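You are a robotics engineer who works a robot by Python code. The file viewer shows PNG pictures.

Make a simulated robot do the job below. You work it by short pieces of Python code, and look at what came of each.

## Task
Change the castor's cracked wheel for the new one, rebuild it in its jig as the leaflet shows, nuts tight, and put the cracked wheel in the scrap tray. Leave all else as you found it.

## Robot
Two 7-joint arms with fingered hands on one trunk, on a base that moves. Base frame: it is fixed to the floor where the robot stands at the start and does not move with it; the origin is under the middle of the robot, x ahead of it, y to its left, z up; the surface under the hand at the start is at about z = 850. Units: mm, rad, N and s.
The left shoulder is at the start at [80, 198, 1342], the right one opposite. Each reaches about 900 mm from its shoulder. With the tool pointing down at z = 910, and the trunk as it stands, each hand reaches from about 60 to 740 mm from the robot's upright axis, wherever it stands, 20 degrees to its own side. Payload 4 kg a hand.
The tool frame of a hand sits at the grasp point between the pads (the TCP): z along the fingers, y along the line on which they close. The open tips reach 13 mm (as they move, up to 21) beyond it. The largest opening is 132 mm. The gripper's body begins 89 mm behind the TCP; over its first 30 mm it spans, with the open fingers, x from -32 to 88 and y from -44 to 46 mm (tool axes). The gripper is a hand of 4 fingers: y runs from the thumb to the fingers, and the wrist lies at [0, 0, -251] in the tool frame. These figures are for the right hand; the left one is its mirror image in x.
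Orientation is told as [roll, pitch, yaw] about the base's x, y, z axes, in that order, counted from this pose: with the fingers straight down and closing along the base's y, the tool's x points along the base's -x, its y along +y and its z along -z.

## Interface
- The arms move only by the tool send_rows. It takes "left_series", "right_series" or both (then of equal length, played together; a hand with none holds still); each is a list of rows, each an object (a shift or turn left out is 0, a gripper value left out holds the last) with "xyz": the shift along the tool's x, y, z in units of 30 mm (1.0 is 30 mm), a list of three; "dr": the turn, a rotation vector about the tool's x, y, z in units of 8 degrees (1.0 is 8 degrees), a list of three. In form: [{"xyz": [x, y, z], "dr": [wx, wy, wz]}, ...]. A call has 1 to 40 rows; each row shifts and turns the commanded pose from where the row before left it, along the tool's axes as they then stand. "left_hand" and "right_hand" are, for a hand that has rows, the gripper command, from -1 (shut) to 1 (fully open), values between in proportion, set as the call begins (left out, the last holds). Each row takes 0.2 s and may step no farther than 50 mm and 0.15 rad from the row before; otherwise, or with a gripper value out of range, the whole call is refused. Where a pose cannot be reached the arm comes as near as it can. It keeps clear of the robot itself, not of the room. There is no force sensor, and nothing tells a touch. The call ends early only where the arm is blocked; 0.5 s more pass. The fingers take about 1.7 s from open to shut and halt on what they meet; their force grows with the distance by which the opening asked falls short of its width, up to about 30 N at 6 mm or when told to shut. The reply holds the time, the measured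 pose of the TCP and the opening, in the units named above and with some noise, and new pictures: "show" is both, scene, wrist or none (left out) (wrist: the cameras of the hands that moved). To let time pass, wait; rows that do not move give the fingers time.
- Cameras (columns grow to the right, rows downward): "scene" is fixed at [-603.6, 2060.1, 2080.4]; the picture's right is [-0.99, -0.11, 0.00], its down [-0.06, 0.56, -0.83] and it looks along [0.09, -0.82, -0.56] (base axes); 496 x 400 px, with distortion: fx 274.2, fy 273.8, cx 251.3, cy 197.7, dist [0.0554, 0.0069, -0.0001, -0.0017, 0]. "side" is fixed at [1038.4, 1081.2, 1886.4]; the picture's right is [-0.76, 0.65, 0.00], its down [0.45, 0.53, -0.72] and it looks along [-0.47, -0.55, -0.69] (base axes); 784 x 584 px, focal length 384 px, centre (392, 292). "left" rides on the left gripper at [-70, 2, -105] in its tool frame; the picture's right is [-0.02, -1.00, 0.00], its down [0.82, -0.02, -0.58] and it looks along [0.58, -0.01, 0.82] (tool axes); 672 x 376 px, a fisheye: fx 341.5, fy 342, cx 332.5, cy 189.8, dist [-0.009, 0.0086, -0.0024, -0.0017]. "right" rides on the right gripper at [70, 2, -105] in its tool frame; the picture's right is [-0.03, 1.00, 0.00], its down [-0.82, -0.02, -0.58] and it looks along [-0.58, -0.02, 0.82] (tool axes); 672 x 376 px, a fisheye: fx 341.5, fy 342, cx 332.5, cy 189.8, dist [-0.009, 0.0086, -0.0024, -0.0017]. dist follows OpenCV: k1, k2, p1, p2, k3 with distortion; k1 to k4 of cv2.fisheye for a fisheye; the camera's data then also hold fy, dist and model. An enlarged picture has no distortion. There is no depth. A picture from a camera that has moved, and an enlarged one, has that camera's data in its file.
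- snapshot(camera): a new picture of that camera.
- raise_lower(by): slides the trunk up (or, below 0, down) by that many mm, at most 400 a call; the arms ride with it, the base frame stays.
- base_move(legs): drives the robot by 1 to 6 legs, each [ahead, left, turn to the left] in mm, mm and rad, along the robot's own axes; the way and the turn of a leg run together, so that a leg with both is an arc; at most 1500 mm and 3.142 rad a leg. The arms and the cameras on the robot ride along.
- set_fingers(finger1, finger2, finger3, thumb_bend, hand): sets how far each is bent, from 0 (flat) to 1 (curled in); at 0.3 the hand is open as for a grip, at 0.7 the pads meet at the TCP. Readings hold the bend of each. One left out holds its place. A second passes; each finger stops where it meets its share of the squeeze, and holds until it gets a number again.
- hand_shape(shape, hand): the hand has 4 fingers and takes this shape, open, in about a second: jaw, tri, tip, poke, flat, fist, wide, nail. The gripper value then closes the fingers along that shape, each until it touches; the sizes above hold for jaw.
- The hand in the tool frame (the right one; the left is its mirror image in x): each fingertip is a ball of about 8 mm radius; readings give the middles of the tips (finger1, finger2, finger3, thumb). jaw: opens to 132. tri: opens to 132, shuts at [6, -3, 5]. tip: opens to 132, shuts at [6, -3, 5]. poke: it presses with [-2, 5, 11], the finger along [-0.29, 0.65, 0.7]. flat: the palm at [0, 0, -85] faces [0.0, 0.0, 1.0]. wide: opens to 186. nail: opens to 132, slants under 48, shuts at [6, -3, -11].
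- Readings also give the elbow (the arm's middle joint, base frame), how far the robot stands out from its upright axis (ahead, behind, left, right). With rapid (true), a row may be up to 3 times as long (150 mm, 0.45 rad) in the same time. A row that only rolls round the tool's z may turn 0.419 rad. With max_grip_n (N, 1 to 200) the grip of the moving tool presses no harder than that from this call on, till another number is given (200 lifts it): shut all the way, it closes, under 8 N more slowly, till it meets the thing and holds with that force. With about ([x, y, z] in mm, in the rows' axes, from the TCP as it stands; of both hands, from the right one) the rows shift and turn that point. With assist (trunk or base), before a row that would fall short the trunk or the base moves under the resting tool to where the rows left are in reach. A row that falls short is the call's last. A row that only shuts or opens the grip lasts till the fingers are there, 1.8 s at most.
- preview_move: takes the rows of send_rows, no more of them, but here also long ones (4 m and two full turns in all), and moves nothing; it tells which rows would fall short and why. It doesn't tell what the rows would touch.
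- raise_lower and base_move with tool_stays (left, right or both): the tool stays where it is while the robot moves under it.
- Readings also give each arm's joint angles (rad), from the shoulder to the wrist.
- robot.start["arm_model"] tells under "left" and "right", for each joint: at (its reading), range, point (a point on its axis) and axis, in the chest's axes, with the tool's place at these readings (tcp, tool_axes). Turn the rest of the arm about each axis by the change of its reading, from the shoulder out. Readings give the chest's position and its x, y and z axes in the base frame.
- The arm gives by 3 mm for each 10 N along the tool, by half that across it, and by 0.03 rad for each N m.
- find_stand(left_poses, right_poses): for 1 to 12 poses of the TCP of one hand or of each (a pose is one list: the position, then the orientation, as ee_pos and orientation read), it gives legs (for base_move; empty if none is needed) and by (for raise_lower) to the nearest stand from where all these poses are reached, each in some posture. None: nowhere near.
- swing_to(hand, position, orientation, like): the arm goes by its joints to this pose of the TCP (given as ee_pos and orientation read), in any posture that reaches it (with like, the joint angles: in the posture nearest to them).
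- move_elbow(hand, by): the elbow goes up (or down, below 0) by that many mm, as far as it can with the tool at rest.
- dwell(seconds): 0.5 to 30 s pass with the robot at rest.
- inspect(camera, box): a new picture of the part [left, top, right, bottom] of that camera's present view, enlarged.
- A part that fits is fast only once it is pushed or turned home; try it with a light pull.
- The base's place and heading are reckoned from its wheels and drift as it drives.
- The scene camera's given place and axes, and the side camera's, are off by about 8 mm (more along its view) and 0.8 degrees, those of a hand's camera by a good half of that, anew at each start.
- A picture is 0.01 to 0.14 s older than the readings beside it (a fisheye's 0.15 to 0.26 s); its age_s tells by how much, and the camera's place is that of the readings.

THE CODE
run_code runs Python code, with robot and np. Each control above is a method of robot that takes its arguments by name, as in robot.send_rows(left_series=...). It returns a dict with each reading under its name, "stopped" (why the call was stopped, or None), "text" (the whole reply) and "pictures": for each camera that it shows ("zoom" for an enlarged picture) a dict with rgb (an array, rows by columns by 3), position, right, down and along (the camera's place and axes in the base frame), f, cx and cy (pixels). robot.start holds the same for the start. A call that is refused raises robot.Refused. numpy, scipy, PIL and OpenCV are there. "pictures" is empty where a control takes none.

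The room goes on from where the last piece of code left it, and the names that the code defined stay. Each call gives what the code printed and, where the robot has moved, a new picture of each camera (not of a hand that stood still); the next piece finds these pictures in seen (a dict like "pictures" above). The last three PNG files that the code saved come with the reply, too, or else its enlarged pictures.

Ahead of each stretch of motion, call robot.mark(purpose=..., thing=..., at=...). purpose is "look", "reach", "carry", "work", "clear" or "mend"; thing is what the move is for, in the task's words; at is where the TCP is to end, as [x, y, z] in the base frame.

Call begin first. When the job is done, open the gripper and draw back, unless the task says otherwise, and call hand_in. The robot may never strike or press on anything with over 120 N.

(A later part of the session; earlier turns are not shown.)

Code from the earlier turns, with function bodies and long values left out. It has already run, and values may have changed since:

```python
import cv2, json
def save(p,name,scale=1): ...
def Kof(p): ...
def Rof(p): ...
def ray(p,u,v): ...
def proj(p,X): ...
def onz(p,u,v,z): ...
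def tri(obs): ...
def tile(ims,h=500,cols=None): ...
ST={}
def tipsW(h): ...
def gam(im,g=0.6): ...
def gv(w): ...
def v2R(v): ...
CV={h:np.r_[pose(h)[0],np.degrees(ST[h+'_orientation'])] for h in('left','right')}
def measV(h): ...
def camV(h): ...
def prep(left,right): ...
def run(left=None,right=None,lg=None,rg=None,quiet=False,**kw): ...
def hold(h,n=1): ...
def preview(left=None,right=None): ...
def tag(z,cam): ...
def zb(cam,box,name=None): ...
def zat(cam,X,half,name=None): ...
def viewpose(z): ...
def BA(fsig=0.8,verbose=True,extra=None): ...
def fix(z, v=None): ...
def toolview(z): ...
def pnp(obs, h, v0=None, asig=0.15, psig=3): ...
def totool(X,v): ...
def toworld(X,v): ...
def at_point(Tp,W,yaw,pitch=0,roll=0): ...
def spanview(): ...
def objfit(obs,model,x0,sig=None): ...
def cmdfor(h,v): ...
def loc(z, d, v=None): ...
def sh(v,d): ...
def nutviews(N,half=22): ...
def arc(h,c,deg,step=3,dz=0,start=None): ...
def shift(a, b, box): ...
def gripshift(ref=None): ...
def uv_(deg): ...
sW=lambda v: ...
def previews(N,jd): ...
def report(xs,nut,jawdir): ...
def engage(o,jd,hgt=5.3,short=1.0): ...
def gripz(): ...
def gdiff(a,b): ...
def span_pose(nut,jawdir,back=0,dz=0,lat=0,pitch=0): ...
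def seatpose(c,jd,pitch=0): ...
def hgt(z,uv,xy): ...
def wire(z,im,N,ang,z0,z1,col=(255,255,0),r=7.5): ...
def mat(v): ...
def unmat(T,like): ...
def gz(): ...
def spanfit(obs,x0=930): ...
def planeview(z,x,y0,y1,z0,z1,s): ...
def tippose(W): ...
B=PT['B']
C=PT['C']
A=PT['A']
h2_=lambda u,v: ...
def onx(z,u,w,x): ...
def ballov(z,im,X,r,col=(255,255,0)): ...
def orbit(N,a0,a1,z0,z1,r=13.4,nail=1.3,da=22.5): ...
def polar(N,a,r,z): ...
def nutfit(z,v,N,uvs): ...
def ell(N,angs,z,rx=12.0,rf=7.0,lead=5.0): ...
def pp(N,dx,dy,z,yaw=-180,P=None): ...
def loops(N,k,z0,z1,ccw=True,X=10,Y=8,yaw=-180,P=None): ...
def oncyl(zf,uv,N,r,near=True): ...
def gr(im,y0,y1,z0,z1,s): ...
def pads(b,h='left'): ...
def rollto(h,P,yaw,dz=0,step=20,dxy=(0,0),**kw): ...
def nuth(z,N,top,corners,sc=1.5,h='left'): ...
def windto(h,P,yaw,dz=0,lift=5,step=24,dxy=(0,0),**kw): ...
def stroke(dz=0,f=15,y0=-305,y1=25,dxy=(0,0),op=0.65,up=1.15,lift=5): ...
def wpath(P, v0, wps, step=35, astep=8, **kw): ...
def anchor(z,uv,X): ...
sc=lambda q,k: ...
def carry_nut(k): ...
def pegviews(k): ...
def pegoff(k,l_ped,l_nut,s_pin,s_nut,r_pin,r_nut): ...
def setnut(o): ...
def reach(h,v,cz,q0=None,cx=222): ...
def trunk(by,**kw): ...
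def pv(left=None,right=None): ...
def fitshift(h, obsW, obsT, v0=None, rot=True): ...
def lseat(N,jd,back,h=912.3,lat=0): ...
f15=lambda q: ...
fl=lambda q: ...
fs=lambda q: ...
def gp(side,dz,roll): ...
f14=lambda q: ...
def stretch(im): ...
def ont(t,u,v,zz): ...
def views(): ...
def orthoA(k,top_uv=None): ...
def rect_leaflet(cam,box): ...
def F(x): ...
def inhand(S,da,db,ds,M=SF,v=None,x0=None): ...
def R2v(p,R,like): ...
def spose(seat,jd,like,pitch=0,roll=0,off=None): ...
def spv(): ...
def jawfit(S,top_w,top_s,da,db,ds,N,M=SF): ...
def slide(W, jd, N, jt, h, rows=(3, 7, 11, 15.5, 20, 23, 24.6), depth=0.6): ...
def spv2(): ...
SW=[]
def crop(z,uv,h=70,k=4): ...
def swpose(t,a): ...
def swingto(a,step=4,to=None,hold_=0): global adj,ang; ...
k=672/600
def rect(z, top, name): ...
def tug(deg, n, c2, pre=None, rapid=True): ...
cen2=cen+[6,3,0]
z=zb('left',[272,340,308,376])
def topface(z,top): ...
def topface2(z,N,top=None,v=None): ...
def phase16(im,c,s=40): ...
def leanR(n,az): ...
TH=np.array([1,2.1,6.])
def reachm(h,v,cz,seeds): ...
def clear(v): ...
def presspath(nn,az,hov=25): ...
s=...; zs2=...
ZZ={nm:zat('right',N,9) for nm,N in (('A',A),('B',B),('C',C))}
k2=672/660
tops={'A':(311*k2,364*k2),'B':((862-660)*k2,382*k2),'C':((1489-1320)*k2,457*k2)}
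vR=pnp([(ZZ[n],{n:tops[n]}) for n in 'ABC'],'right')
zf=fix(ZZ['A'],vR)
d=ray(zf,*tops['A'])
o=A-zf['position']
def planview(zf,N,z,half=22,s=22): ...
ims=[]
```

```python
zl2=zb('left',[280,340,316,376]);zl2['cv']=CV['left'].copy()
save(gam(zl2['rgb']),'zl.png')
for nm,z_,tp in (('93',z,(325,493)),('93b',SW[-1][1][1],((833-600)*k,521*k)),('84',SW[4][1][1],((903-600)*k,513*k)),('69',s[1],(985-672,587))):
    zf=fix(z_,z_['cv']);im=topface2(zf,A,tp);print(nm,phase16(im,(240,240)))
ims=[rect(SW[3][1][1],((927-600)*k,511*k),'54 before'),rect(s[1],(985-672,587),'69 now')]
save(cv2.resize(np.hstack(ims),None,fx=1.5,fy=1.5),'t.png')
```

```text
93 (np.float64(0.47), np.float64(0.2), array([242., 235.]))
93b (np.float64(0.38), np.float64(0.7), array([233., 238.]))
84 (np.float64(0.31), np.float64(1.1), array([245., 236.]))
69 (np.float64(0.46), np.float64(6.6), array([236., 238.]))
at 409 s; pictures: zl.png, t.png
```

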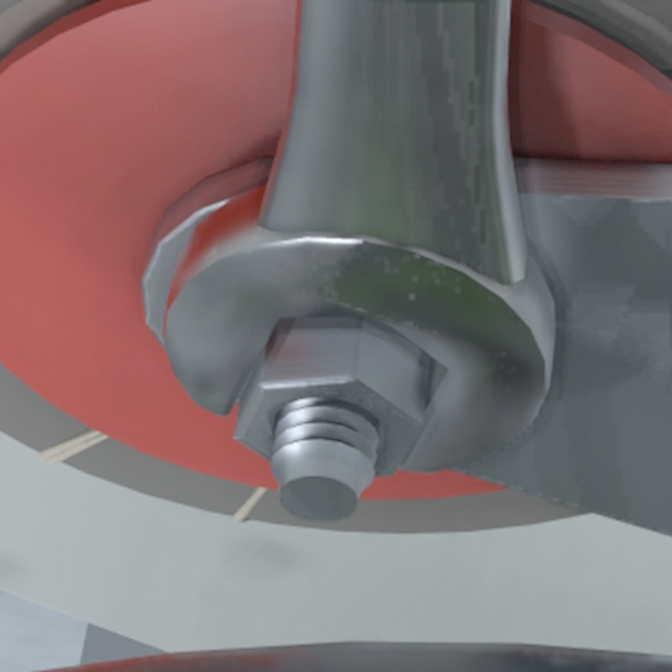

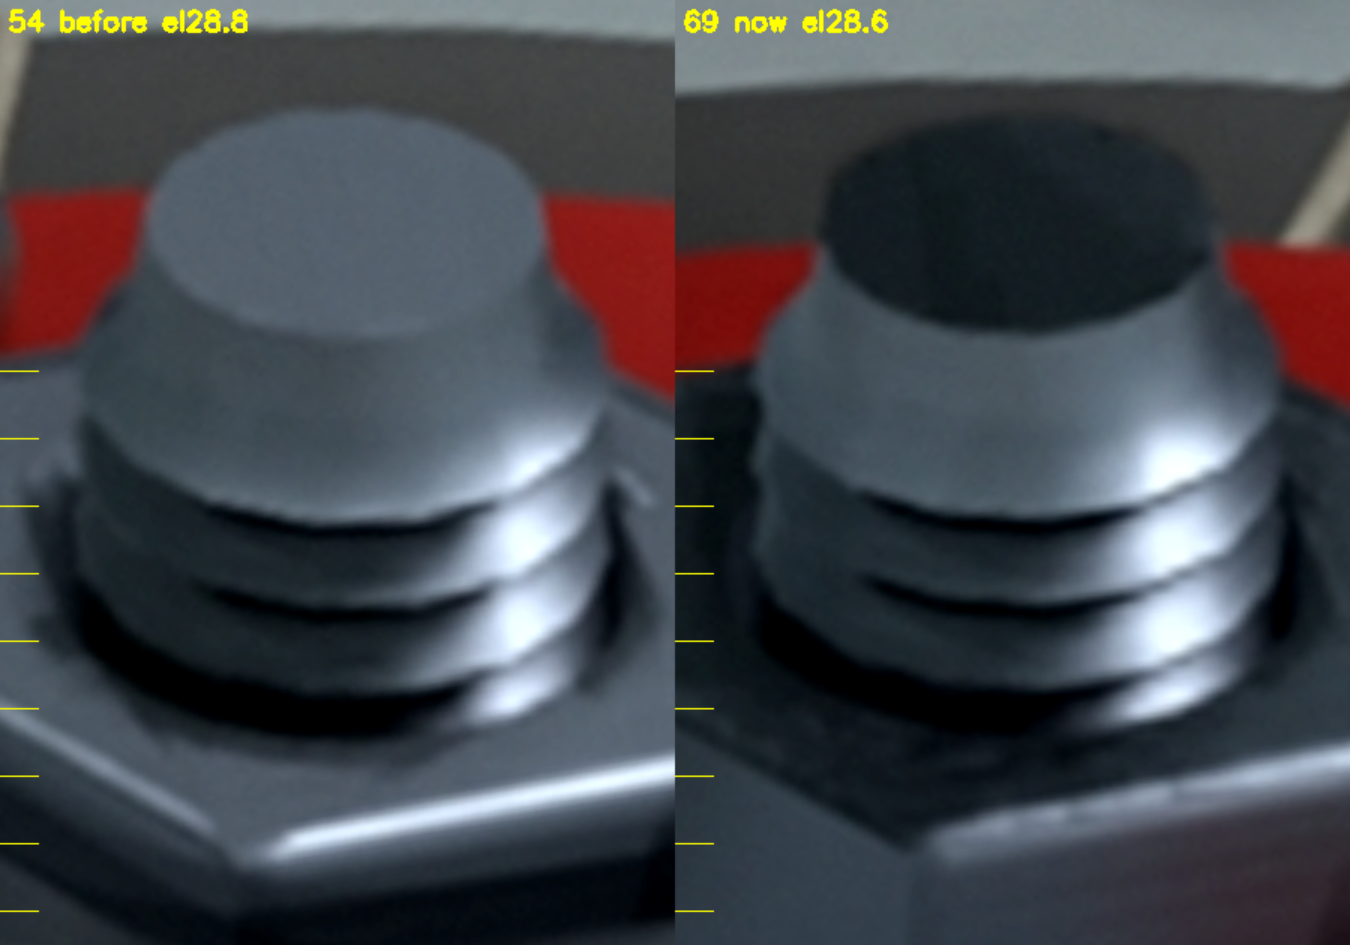

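```python
c=CV['right'];cl=CV['left'];dr=(cl[:3]-A)*[1,1,0];dr/=np.linalg.norm(dr)
touch=sh(c,[-1.0,-3.9,-16.6]);E0=measV('right')-c
pr=[sh(c,[-.7,-2.8,-5]),sh(c,[-1,-3.9,-11]),sh(c,[-1,-3.9,-15]),sh(touch,[0,0,-2]),sh(touch,uv_(67)*1.2+[0,0,-7])]
pl=[sh(cl,-dr*x+[0,0,.5]) for x in (1.5,3,4.2,4.2,4.2)]
robot.mark(purpose='work',thing='axle bolt',at=list(pr[-1][:3]))
run(left=pl+[pl[-1]],right=pr+[pr[-1]])
def pressinfo():
    e=measV('right')-CV['right']-E0;R=v2R(CV['right']);et=R.T@e[:3];F=R@(et/[.15,.15,.3]);print(' defl',e.round(1),'force',F.round(),'thumb',ST['right_fingertips'][3],'meas z',measV('right')[2])
pressinfo()
zr=zat('right',A+[0,0,3],22);zs2=zat('side',A+[0,0,3],20);s=spv2()
save(tile([gam(zr['rgb']),gam(zs2['rgb'])],672),'t.png');save(tile([gam(s[0]['rgb']),gam(s[1]['rgb'])],672),'zl.png')
```

```text
410.5 l cmd [785.5 392.3 913.9   1.9  -5.7  29.2] err [-2.39 -3.21 -0.69  0.19  0.28  0.55] camerr [-0.8  -4.31 -0.98  0.04  0.1   0.54] w 15.0 q [0.353, 0.089, 1.316, 0.344, 0.632, -2.037, 2.416] chestz 1306.0
410.5 r cmd [663.9 335.3 926.4 -36.4   5.7 164.7] err [-0.81  0.31  5.08 -0.38  0.33 -0.12] camerr [ 0.55  1.41  3.85 -0.46  0.22 -0.15] w 0.0 q [-0.918, 0.192, 0.784, 0.892, 2.876, 1.463, -0.846] chestz 1306.0
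 defl [-2.7 -0.8  4.4 -0.2  0.2  0.1] force [-14.   3.  17.] thumb [0.0, 0.5, 5.9] meas z 931.5
at 411 s; pictures: scene, right, left, side, t.png, zl.png
```

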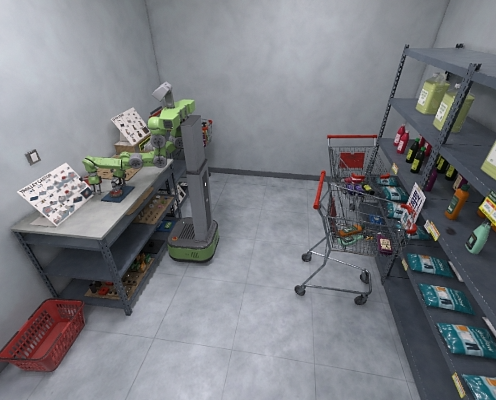

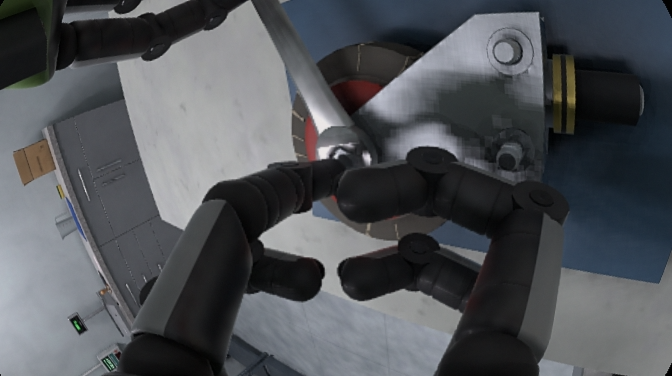

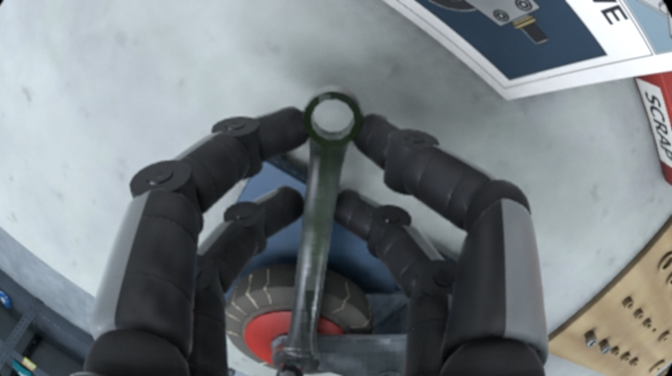

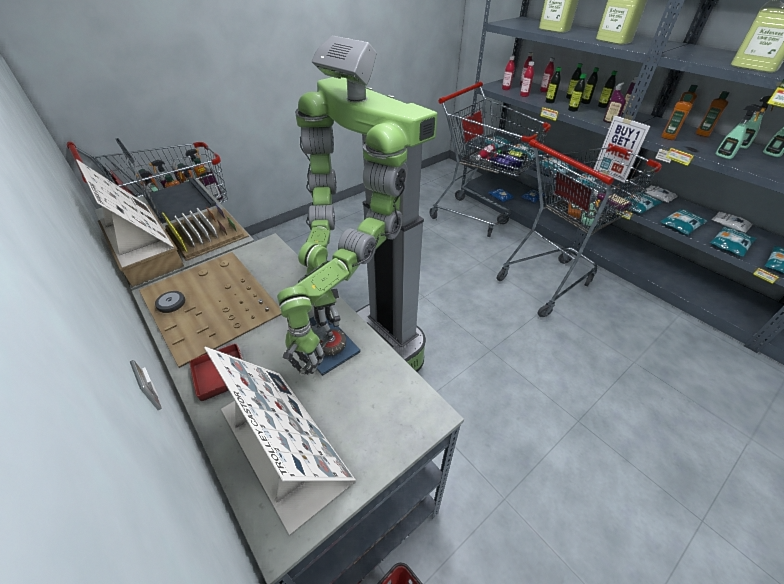

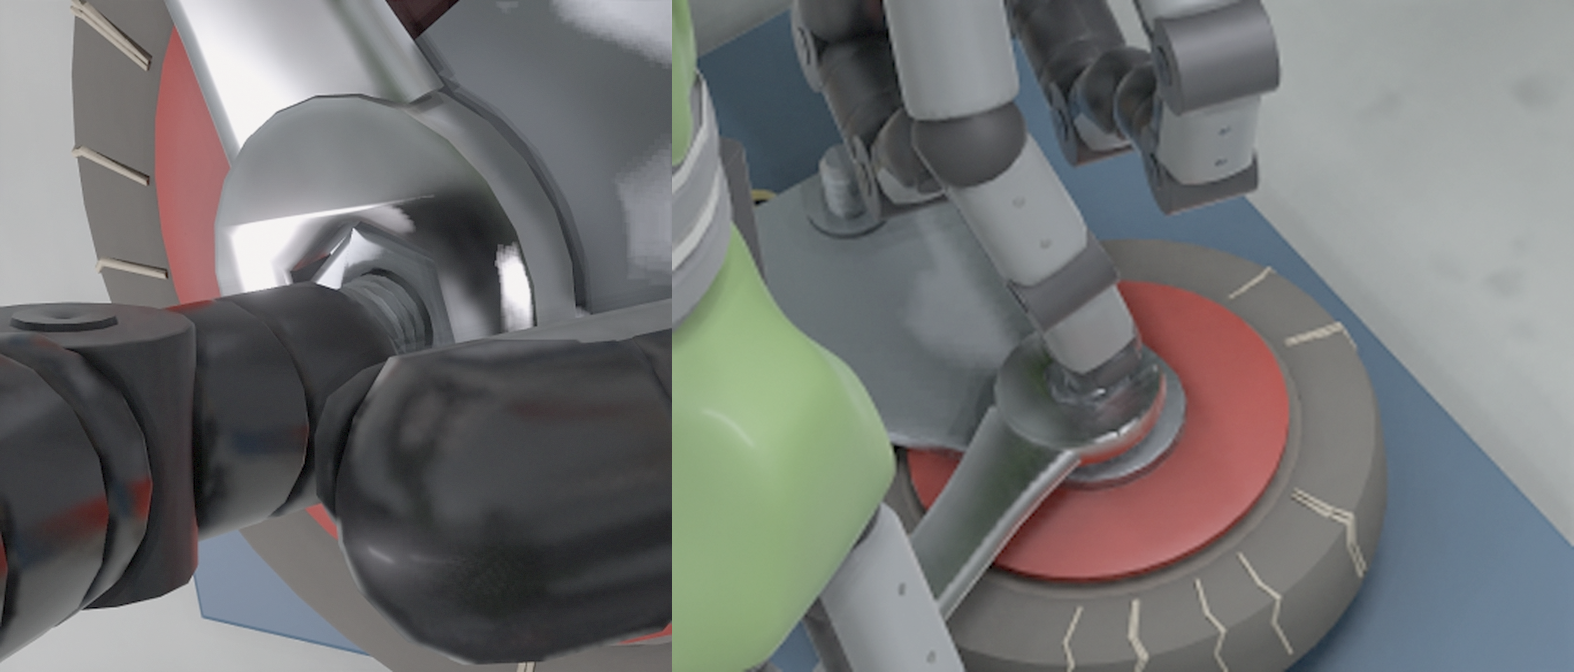

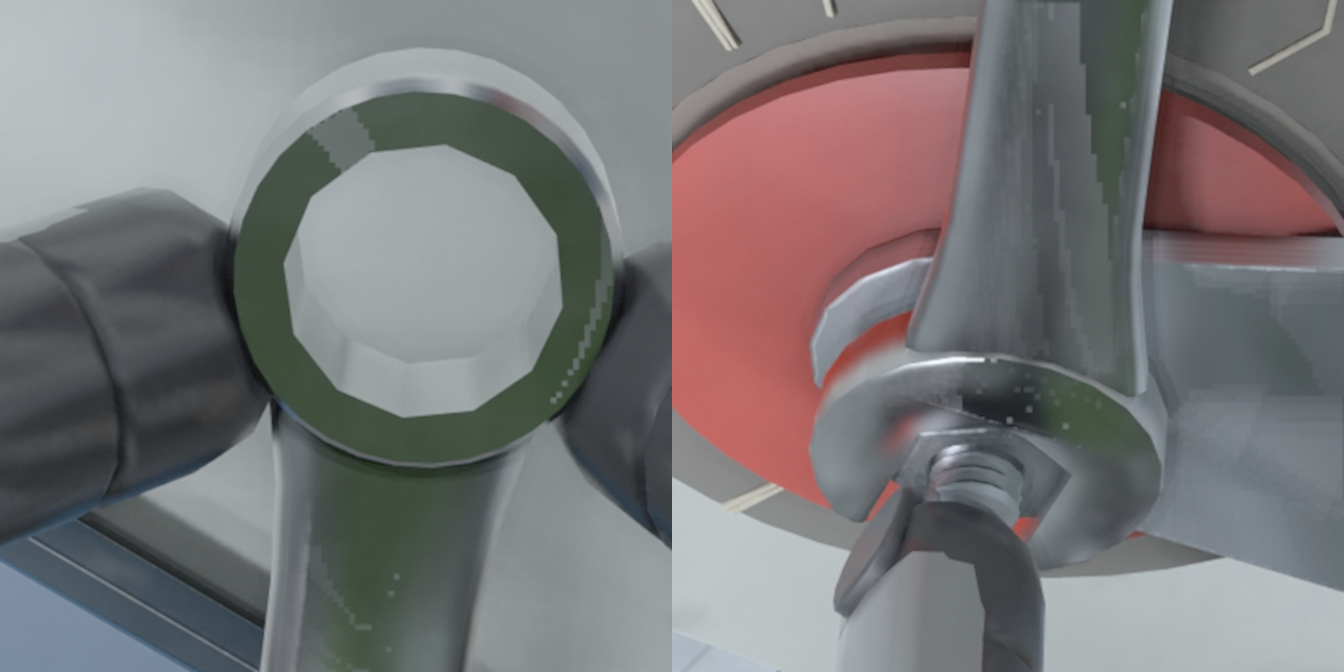

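```python
print(ST['left_fingertips'])
ZZ={nm:zat('right',N,9) for nm,N in (('A',A+[3,0,-4]),('B',B),('C',C))}
save(tile([gam(ZZ[n]['rgb']) for n in 'ABC'],660),'t3.png')
```

```text
[[-17.5, 11.6, 5.3], [18.3, 14.9, 6.7], [17.3, -11.1, 6.9], [-16.2, -18.4, 4.9]]
at 411 s; pictures: t3.png
```

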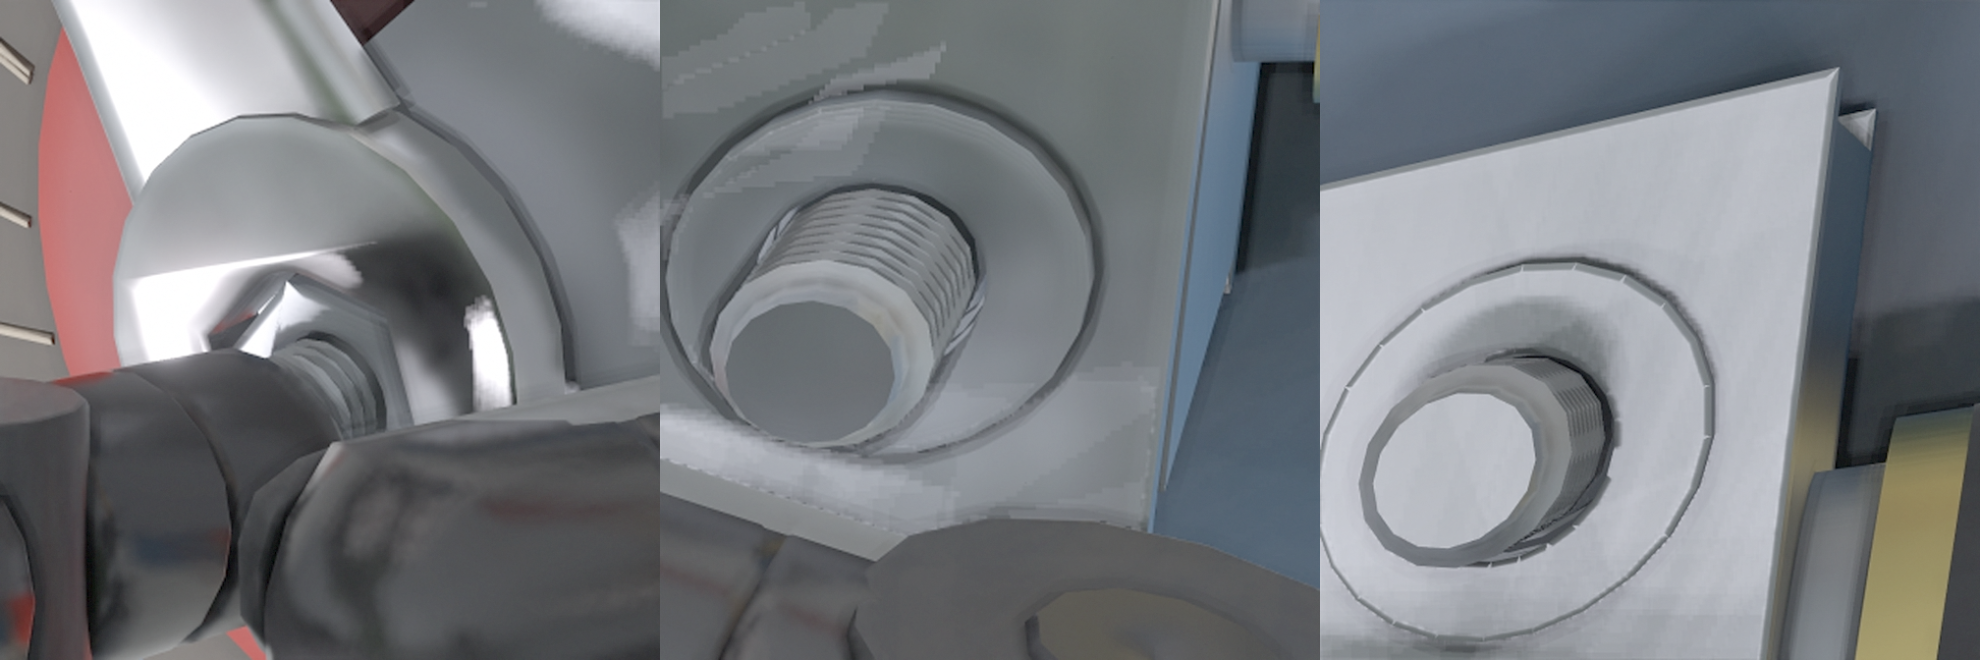

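```python
tops={'B':((810-660)*k2,372*k2),'C':((1455-1320)*k2,471*k2)}
vR=pnp([(ZZ[n],{n:tops[n]}) for n in 'BC']+[(ZZ['C'],{'pl2':((1836-1320)*k2,69*k2)})],'right',v0=np.r_[measV('right')[:3]+[-.5,2,-.5],(measV('right')[3:]+camV('right')[3:])/2+[0,0,-.15]])
print('thumb',toworld(TH,vR),'phase B',phase16(topface2(fix(ZZ['B'],vR),B,tops['B']),(240,240)))
zf=fix(ZZ['A'],vR)
for z_ in (915.1,914): print([ (onz(zf,q[0]*k2,q[1]*k2,z_)-A)[:2].round(1) for q in ((288,282),(385,322))])
im=gam(planview(zf,A,915.1,20,22)).copy()
for a in range(6): 
    q=np.array([20,20])*22+7.5*22*np.array([np.cos(np.radians(60*a-1.7)),-np.sin(np.radians(60*a-1.7))]);cv2.circle(im,tuple(np.int32(q)),4,(255,255,0),-1)
save(im,'t.png')
```

```text
pnp [663.54 336.91 929.6  -36.79   6.   164.34] d [-0.36  1.62  3.18 -0.38  0.25 -0.39] res 0.12
thumb [665.63 338.31 923.68] phase B (np.float64(0.34), np.float64(20.1), array([234., 235.]))
[array([7. , 0.8]), array([ 4.7, -5.6])]
[array([6.6, 1.7]), array([ 4.3, -4.8])]
at 411 s; pictures: t.png
```

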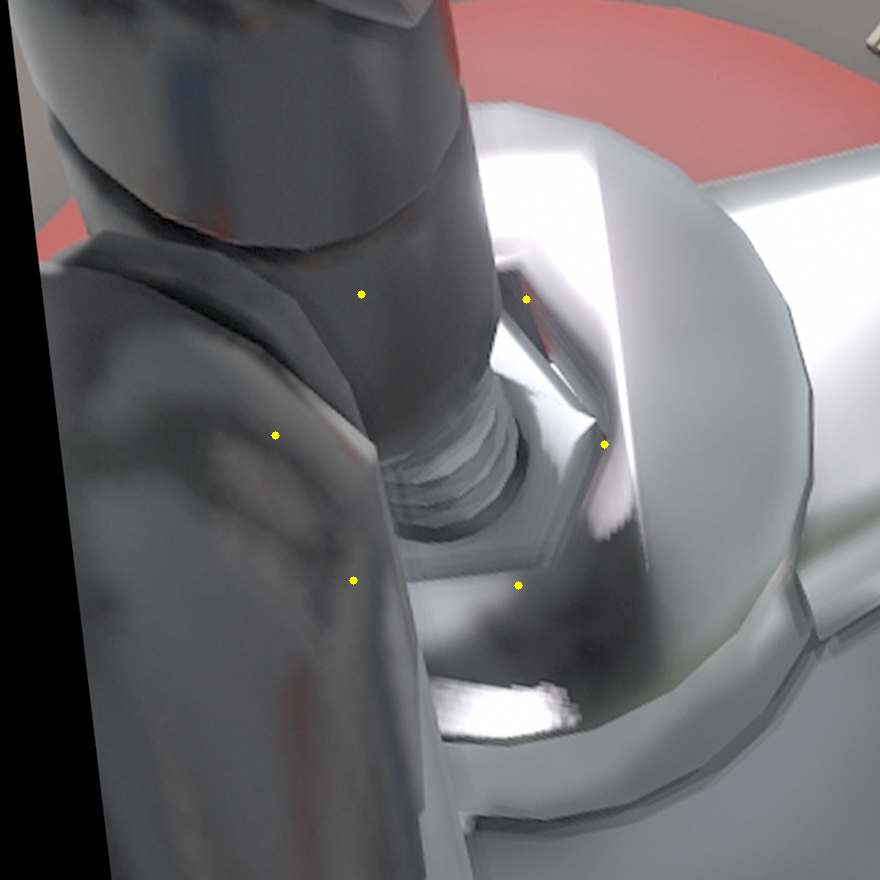

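```python
c=CV['right'];d=uv_(67)*0.6+[-1.0,0,-4.5]
la=arc('left',cen2-[1.5,.7,0],28,4.7)
pr=[sh(c,d*.5),sh(c,d)]+[sh(c,d)]*(len(la)+1);pl=[CV['left']]*2+la+[la[-1]]
robot.mark(purpose='work',thing='axle nut',at=list(la[-1][:3]))
run(left=pl,right=pr,max_grip_n=22);HA=97
pressinfo();print(ST['left_fingertips'])
zr=zat('right',A+[0,0,3],22);s=spv2()
save(gam(zr['rgb']),'t.png');save(tile([gam(s[0]['rgb']),gam(s[1]['rgb'])],672),'zl.png')
```

```text
412.8 l cmd [749.7 440.  913.9   1.9  -5.7  57.2] err [-2.44 -3.01  0.01 -0.04 -0.01  0.51] camerr [-1.39 -2.81 -0.53  0.04 -0.14  0.36] w 5.5 q [0.454, 0.044, 1.403, 0.281, 0.6, -2.037, 2.798] chestz 1305.9
412.8 r cmd [663.1 335.8 921.9 -36.4   5.7 164.7] err [-1.54  1.56  8.08 -0.66  0.5  -0.06] camerr [-1.04  0.51  8.76 -0.72  0.49 -0.27] w 0.0 q [-0.922, 0.22, 0.703, 0.963, 2.866, 1.48, -0.848] chestz 1305.9
 defl [-3.4  0.4  7.4 -0.5  0.3  0.1] force [-18.  15.  32.] thumb [-0.6, 0.0, 5.7] meas z 930.0
[[-17.9, 4.6, 3.6], [18.3, 14.9, 6.7], [18.0, -8.4, 4.8], [-17.9, -15.9, 6.8]]
at 413 s; pictures: scene, left, side, t.png, zl.png
```

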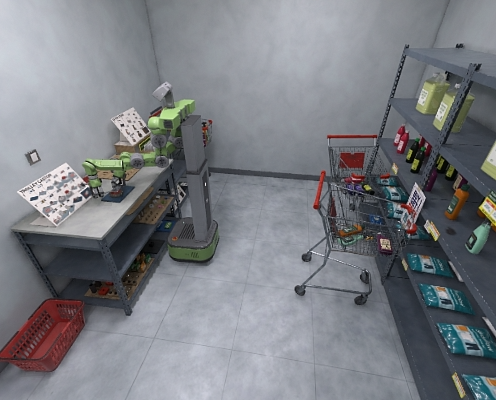

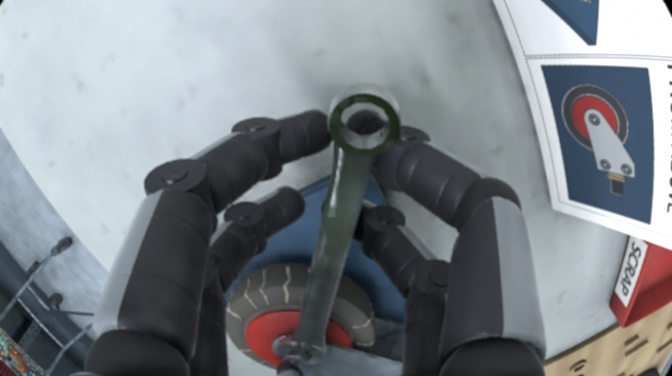

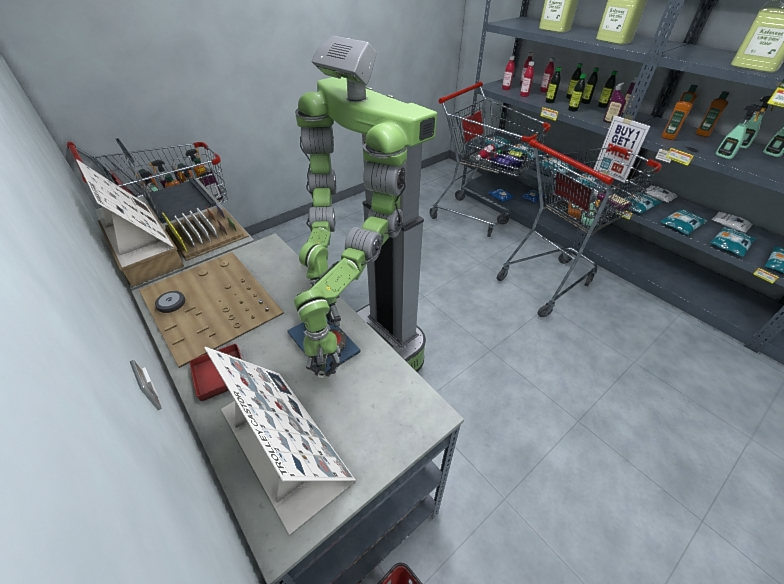

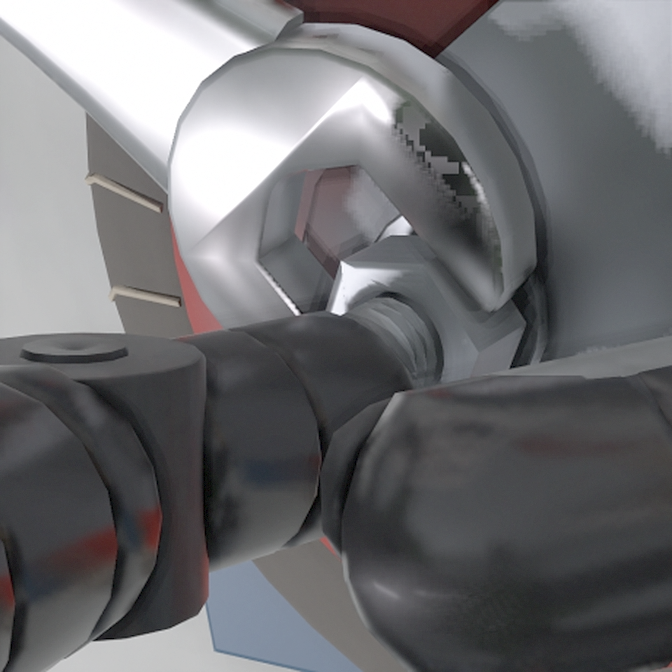

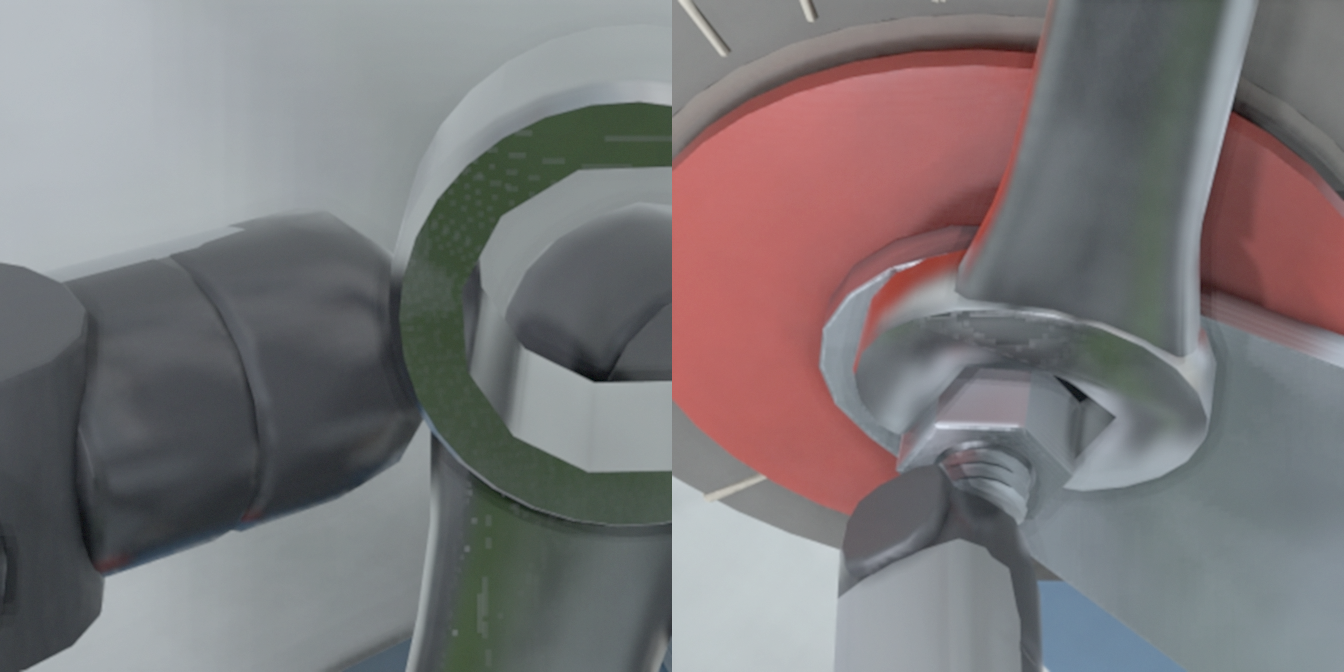

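```python
ZZ={nm:zat('right',N,9) for nm,N in (('A',A+[3,0,-4]),('B',B),('C',C))}
save(tile([gam(ZZ[n]['rgb']) for n in 'ABC'],660),'t3.png')
zl=zb('left',[230,70,450,376]);zs2=zat('side',np.array([745,430,915]),60);zc=zat('scene',np.array([730,410,915]),100)
save(gam(zl['rgb']),'zl.png');save(tile([gam(zs2['rgb']),gam(zc['rgb'])],584),'t.png')
```

```text
at 413 s; pictures: t3.png, zl.png, t.png
```

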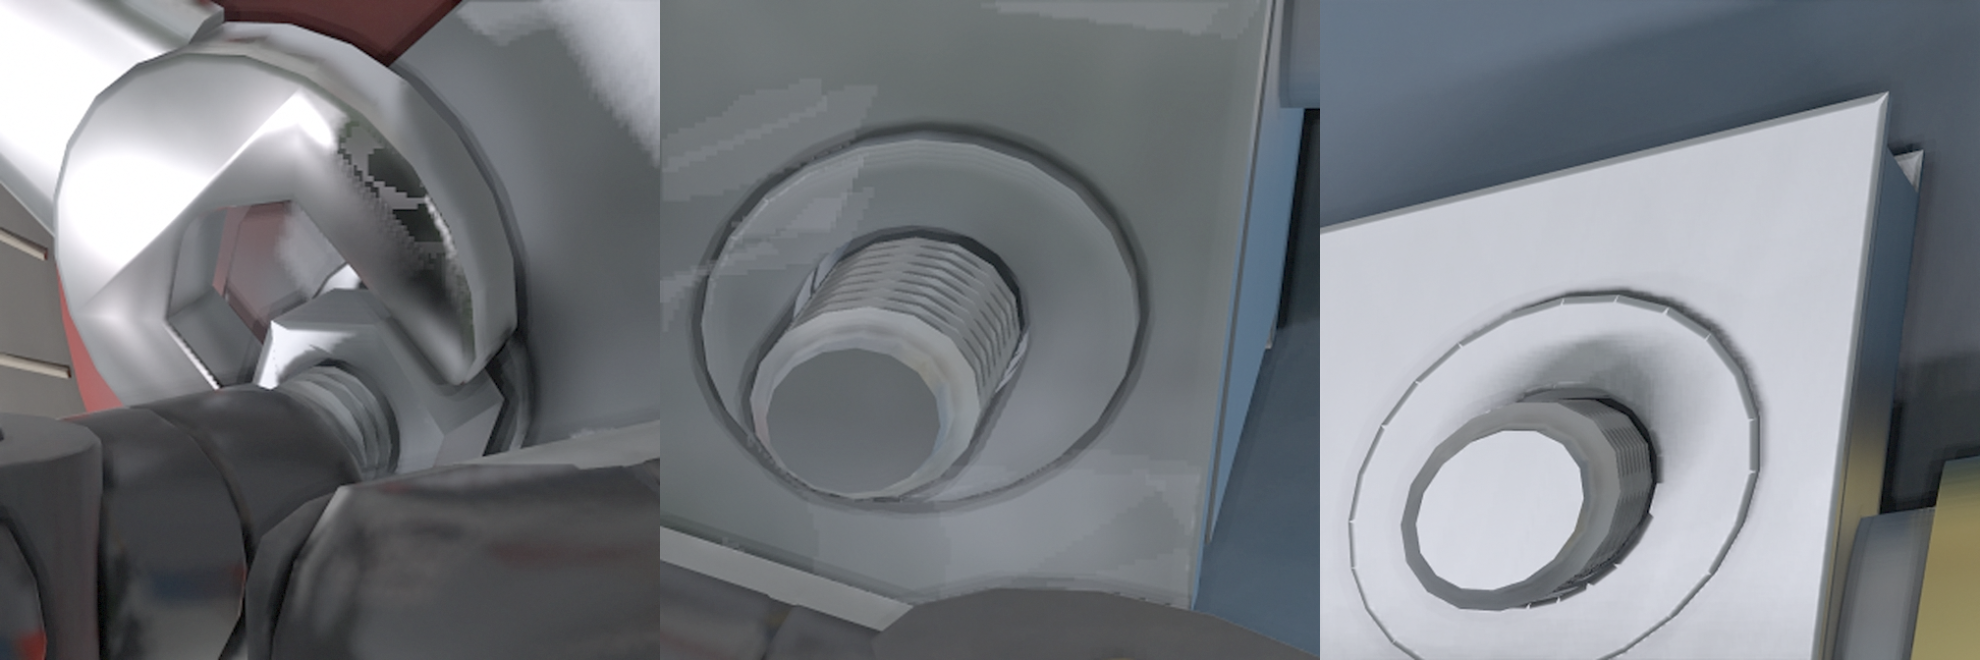

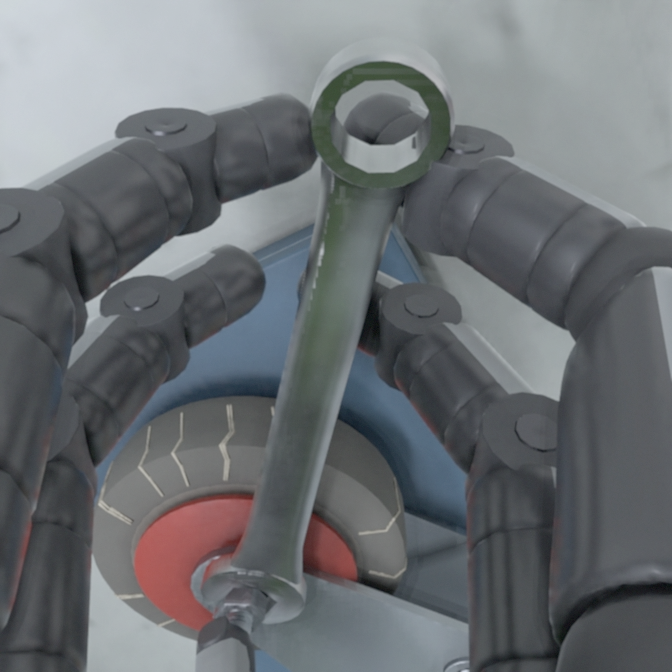

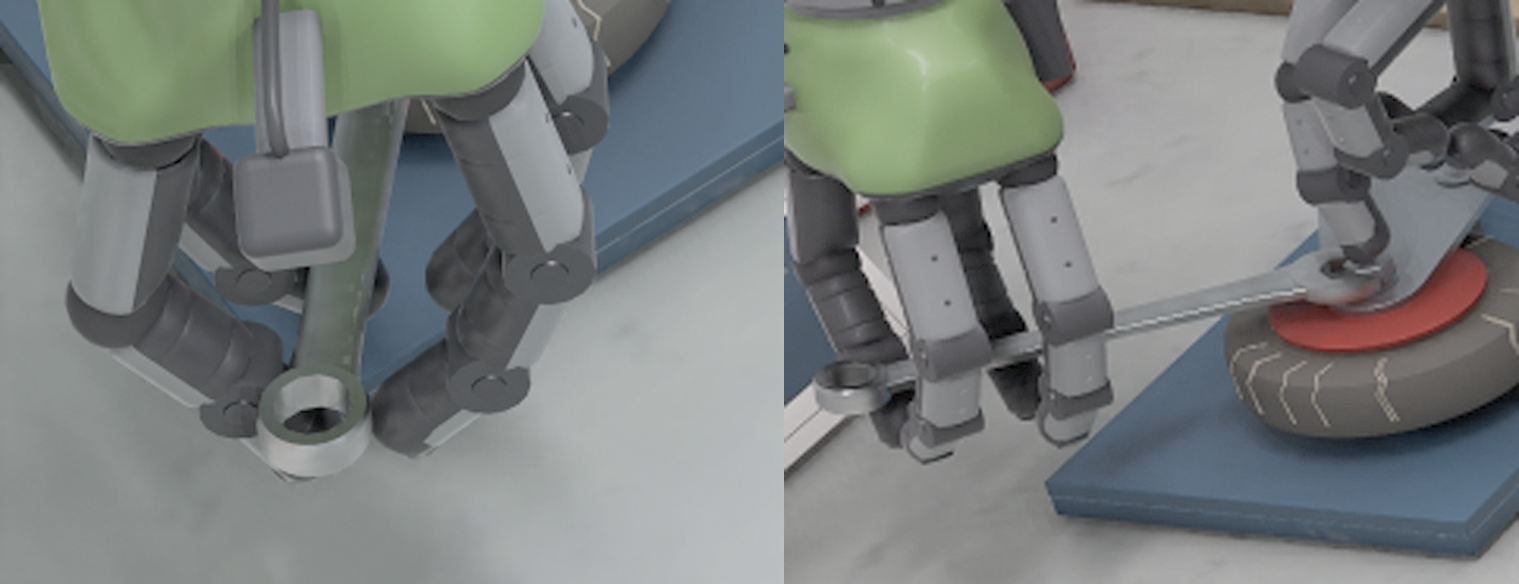

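```python
tops={'B':((853-660)*k2,420*k2),'C':((1499-1320)*k2,510*k2)}
vR=pnp([(ZZ[n],{n:tops[n]}) for n in 'BC']+[(ZZ['C'],{'pl2':((1886-1320)*k2,94*k2)})],'right',v0=np.r_[measV('right')[:3]+[-.5,2,-.5],(measV('right')[3:]+camV('right')[3:])/2+[0,0,-.15]])
print('thumb',toworld([-.6,0,5.7],vR))
zf=fix(ZZ['A'],vR)
for z_ in (915.1,):
    for q in ((272,322),(375,324),(444,434)):
        d=(onz(zf,q[0]*k2,q[1]*k2,z_)-A)[:2];print(d.round(1),np.linalg.norm(d).round(1),np.degrees(np.arctan2(d[1],d[0])).round(1))
vL=np.r_[measV('left')[:3],(measV('left')[3:]+camV('left')[3:])/2]
print('ring',tri([(fix(zl,vL),381,124),(fix(zs2),313,402)]),'tips',[t.round(1) for t in tipsW('left')])
print(totool(tri([(fix(zl,vL),381,124),(fix(zs2),313,402)])[0],vL))
im=gam(planview(zf,A,915.1,24,18)).copy();save(im,'t.png')
```

```text
pnp [662.37 338.25 928.91 -37.02   6.19 164.24] d [-0.77  2.41  6.99 -0.61  0.45 -0.49] res 0.22499999999999998
thumb [663.2  341.58 924.32]
[6.3 3.3] 7.1 27.8
[ 6.3 -4.1] 7.5 -32.9
[-0.2 -7.6] 7.6 -91.3
ring (array([773.71, 457.05, 938.59]), [np.float64(1.2681574590448903), np.float64(1.2681574590449125)]) tips [array([753. , 454.9, 912.2]), array([725.1, 430.2, 905.9]), array([745. , 417.9, 907.1]), array([770.5, 444.3, 908.4])]
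[-33.39 -10.86 -21.83]
at 413 s; pictures: t.png
```

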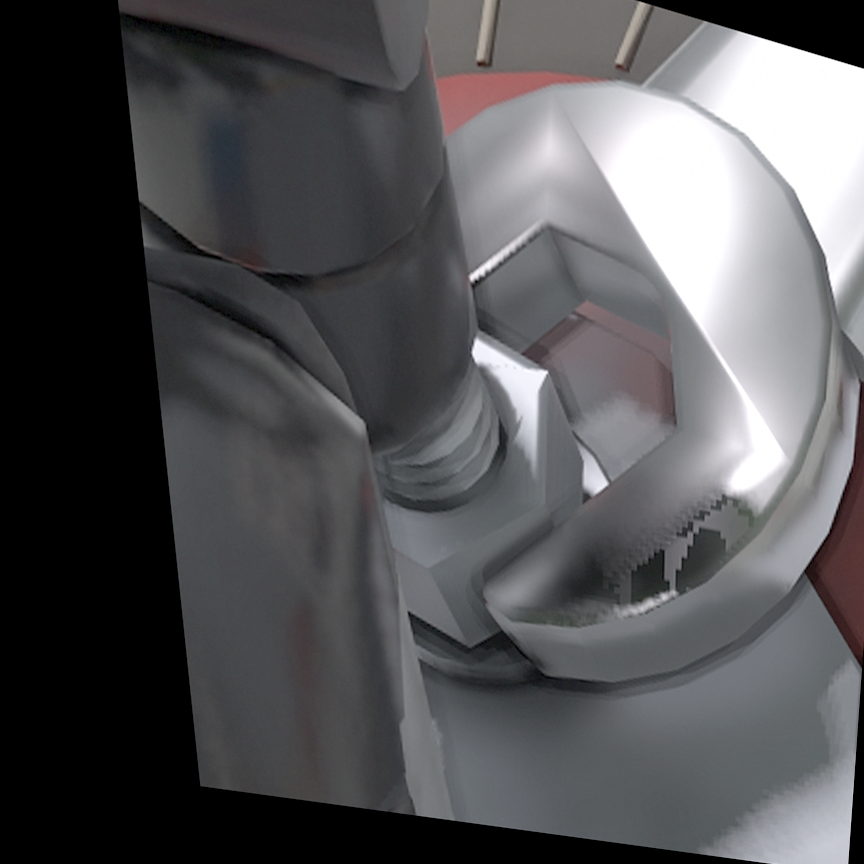

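```python
c=CV['right']
robot.mark(purpose='clear',thing='axle bolt',at=list(c[:3]+[1,1,28]))
pr=[sh(c,[0,-.3,5]),sh(c,[0,-.6,11]),sh(c,[.5,0,20]),sh(c,[1,1,28]),sh(c,[1,1,28])]
run(right=pr)
ZZ={nm:zat('right',N,9) for nm,N in (('A',A+[3,0,-3]),('B',B),('C',C))}
save(tile([gam(ZZ[n]['rgb']) for n in 'ABC'],660),'t3.png')
zl=zb('left',[230,70,450,376]);zl2=zb('left',[272,340,308,376]);zl2['cv']=CV['left'].copy()
save(tile([gam(zl['rgb']),gam(zl2['rgb'])],672),'zl.png')
```

```text
414.4 r cmd [664.1 336.8 949.9 -36.4   5.7 164.7] err [-1.64  0.86  0.38 -0.15  0.1  -0.06] camerr [-1.69  1.04  1.32 -0.24  0.11 -0.09] w 0.0 q [-0.922, 0.229, 0.742, 0.967, 2.836, 1.557, -0.867] chestz 1307.1
at 414 s; pictures: scene, right, left, side, t3.png, zl.png
```

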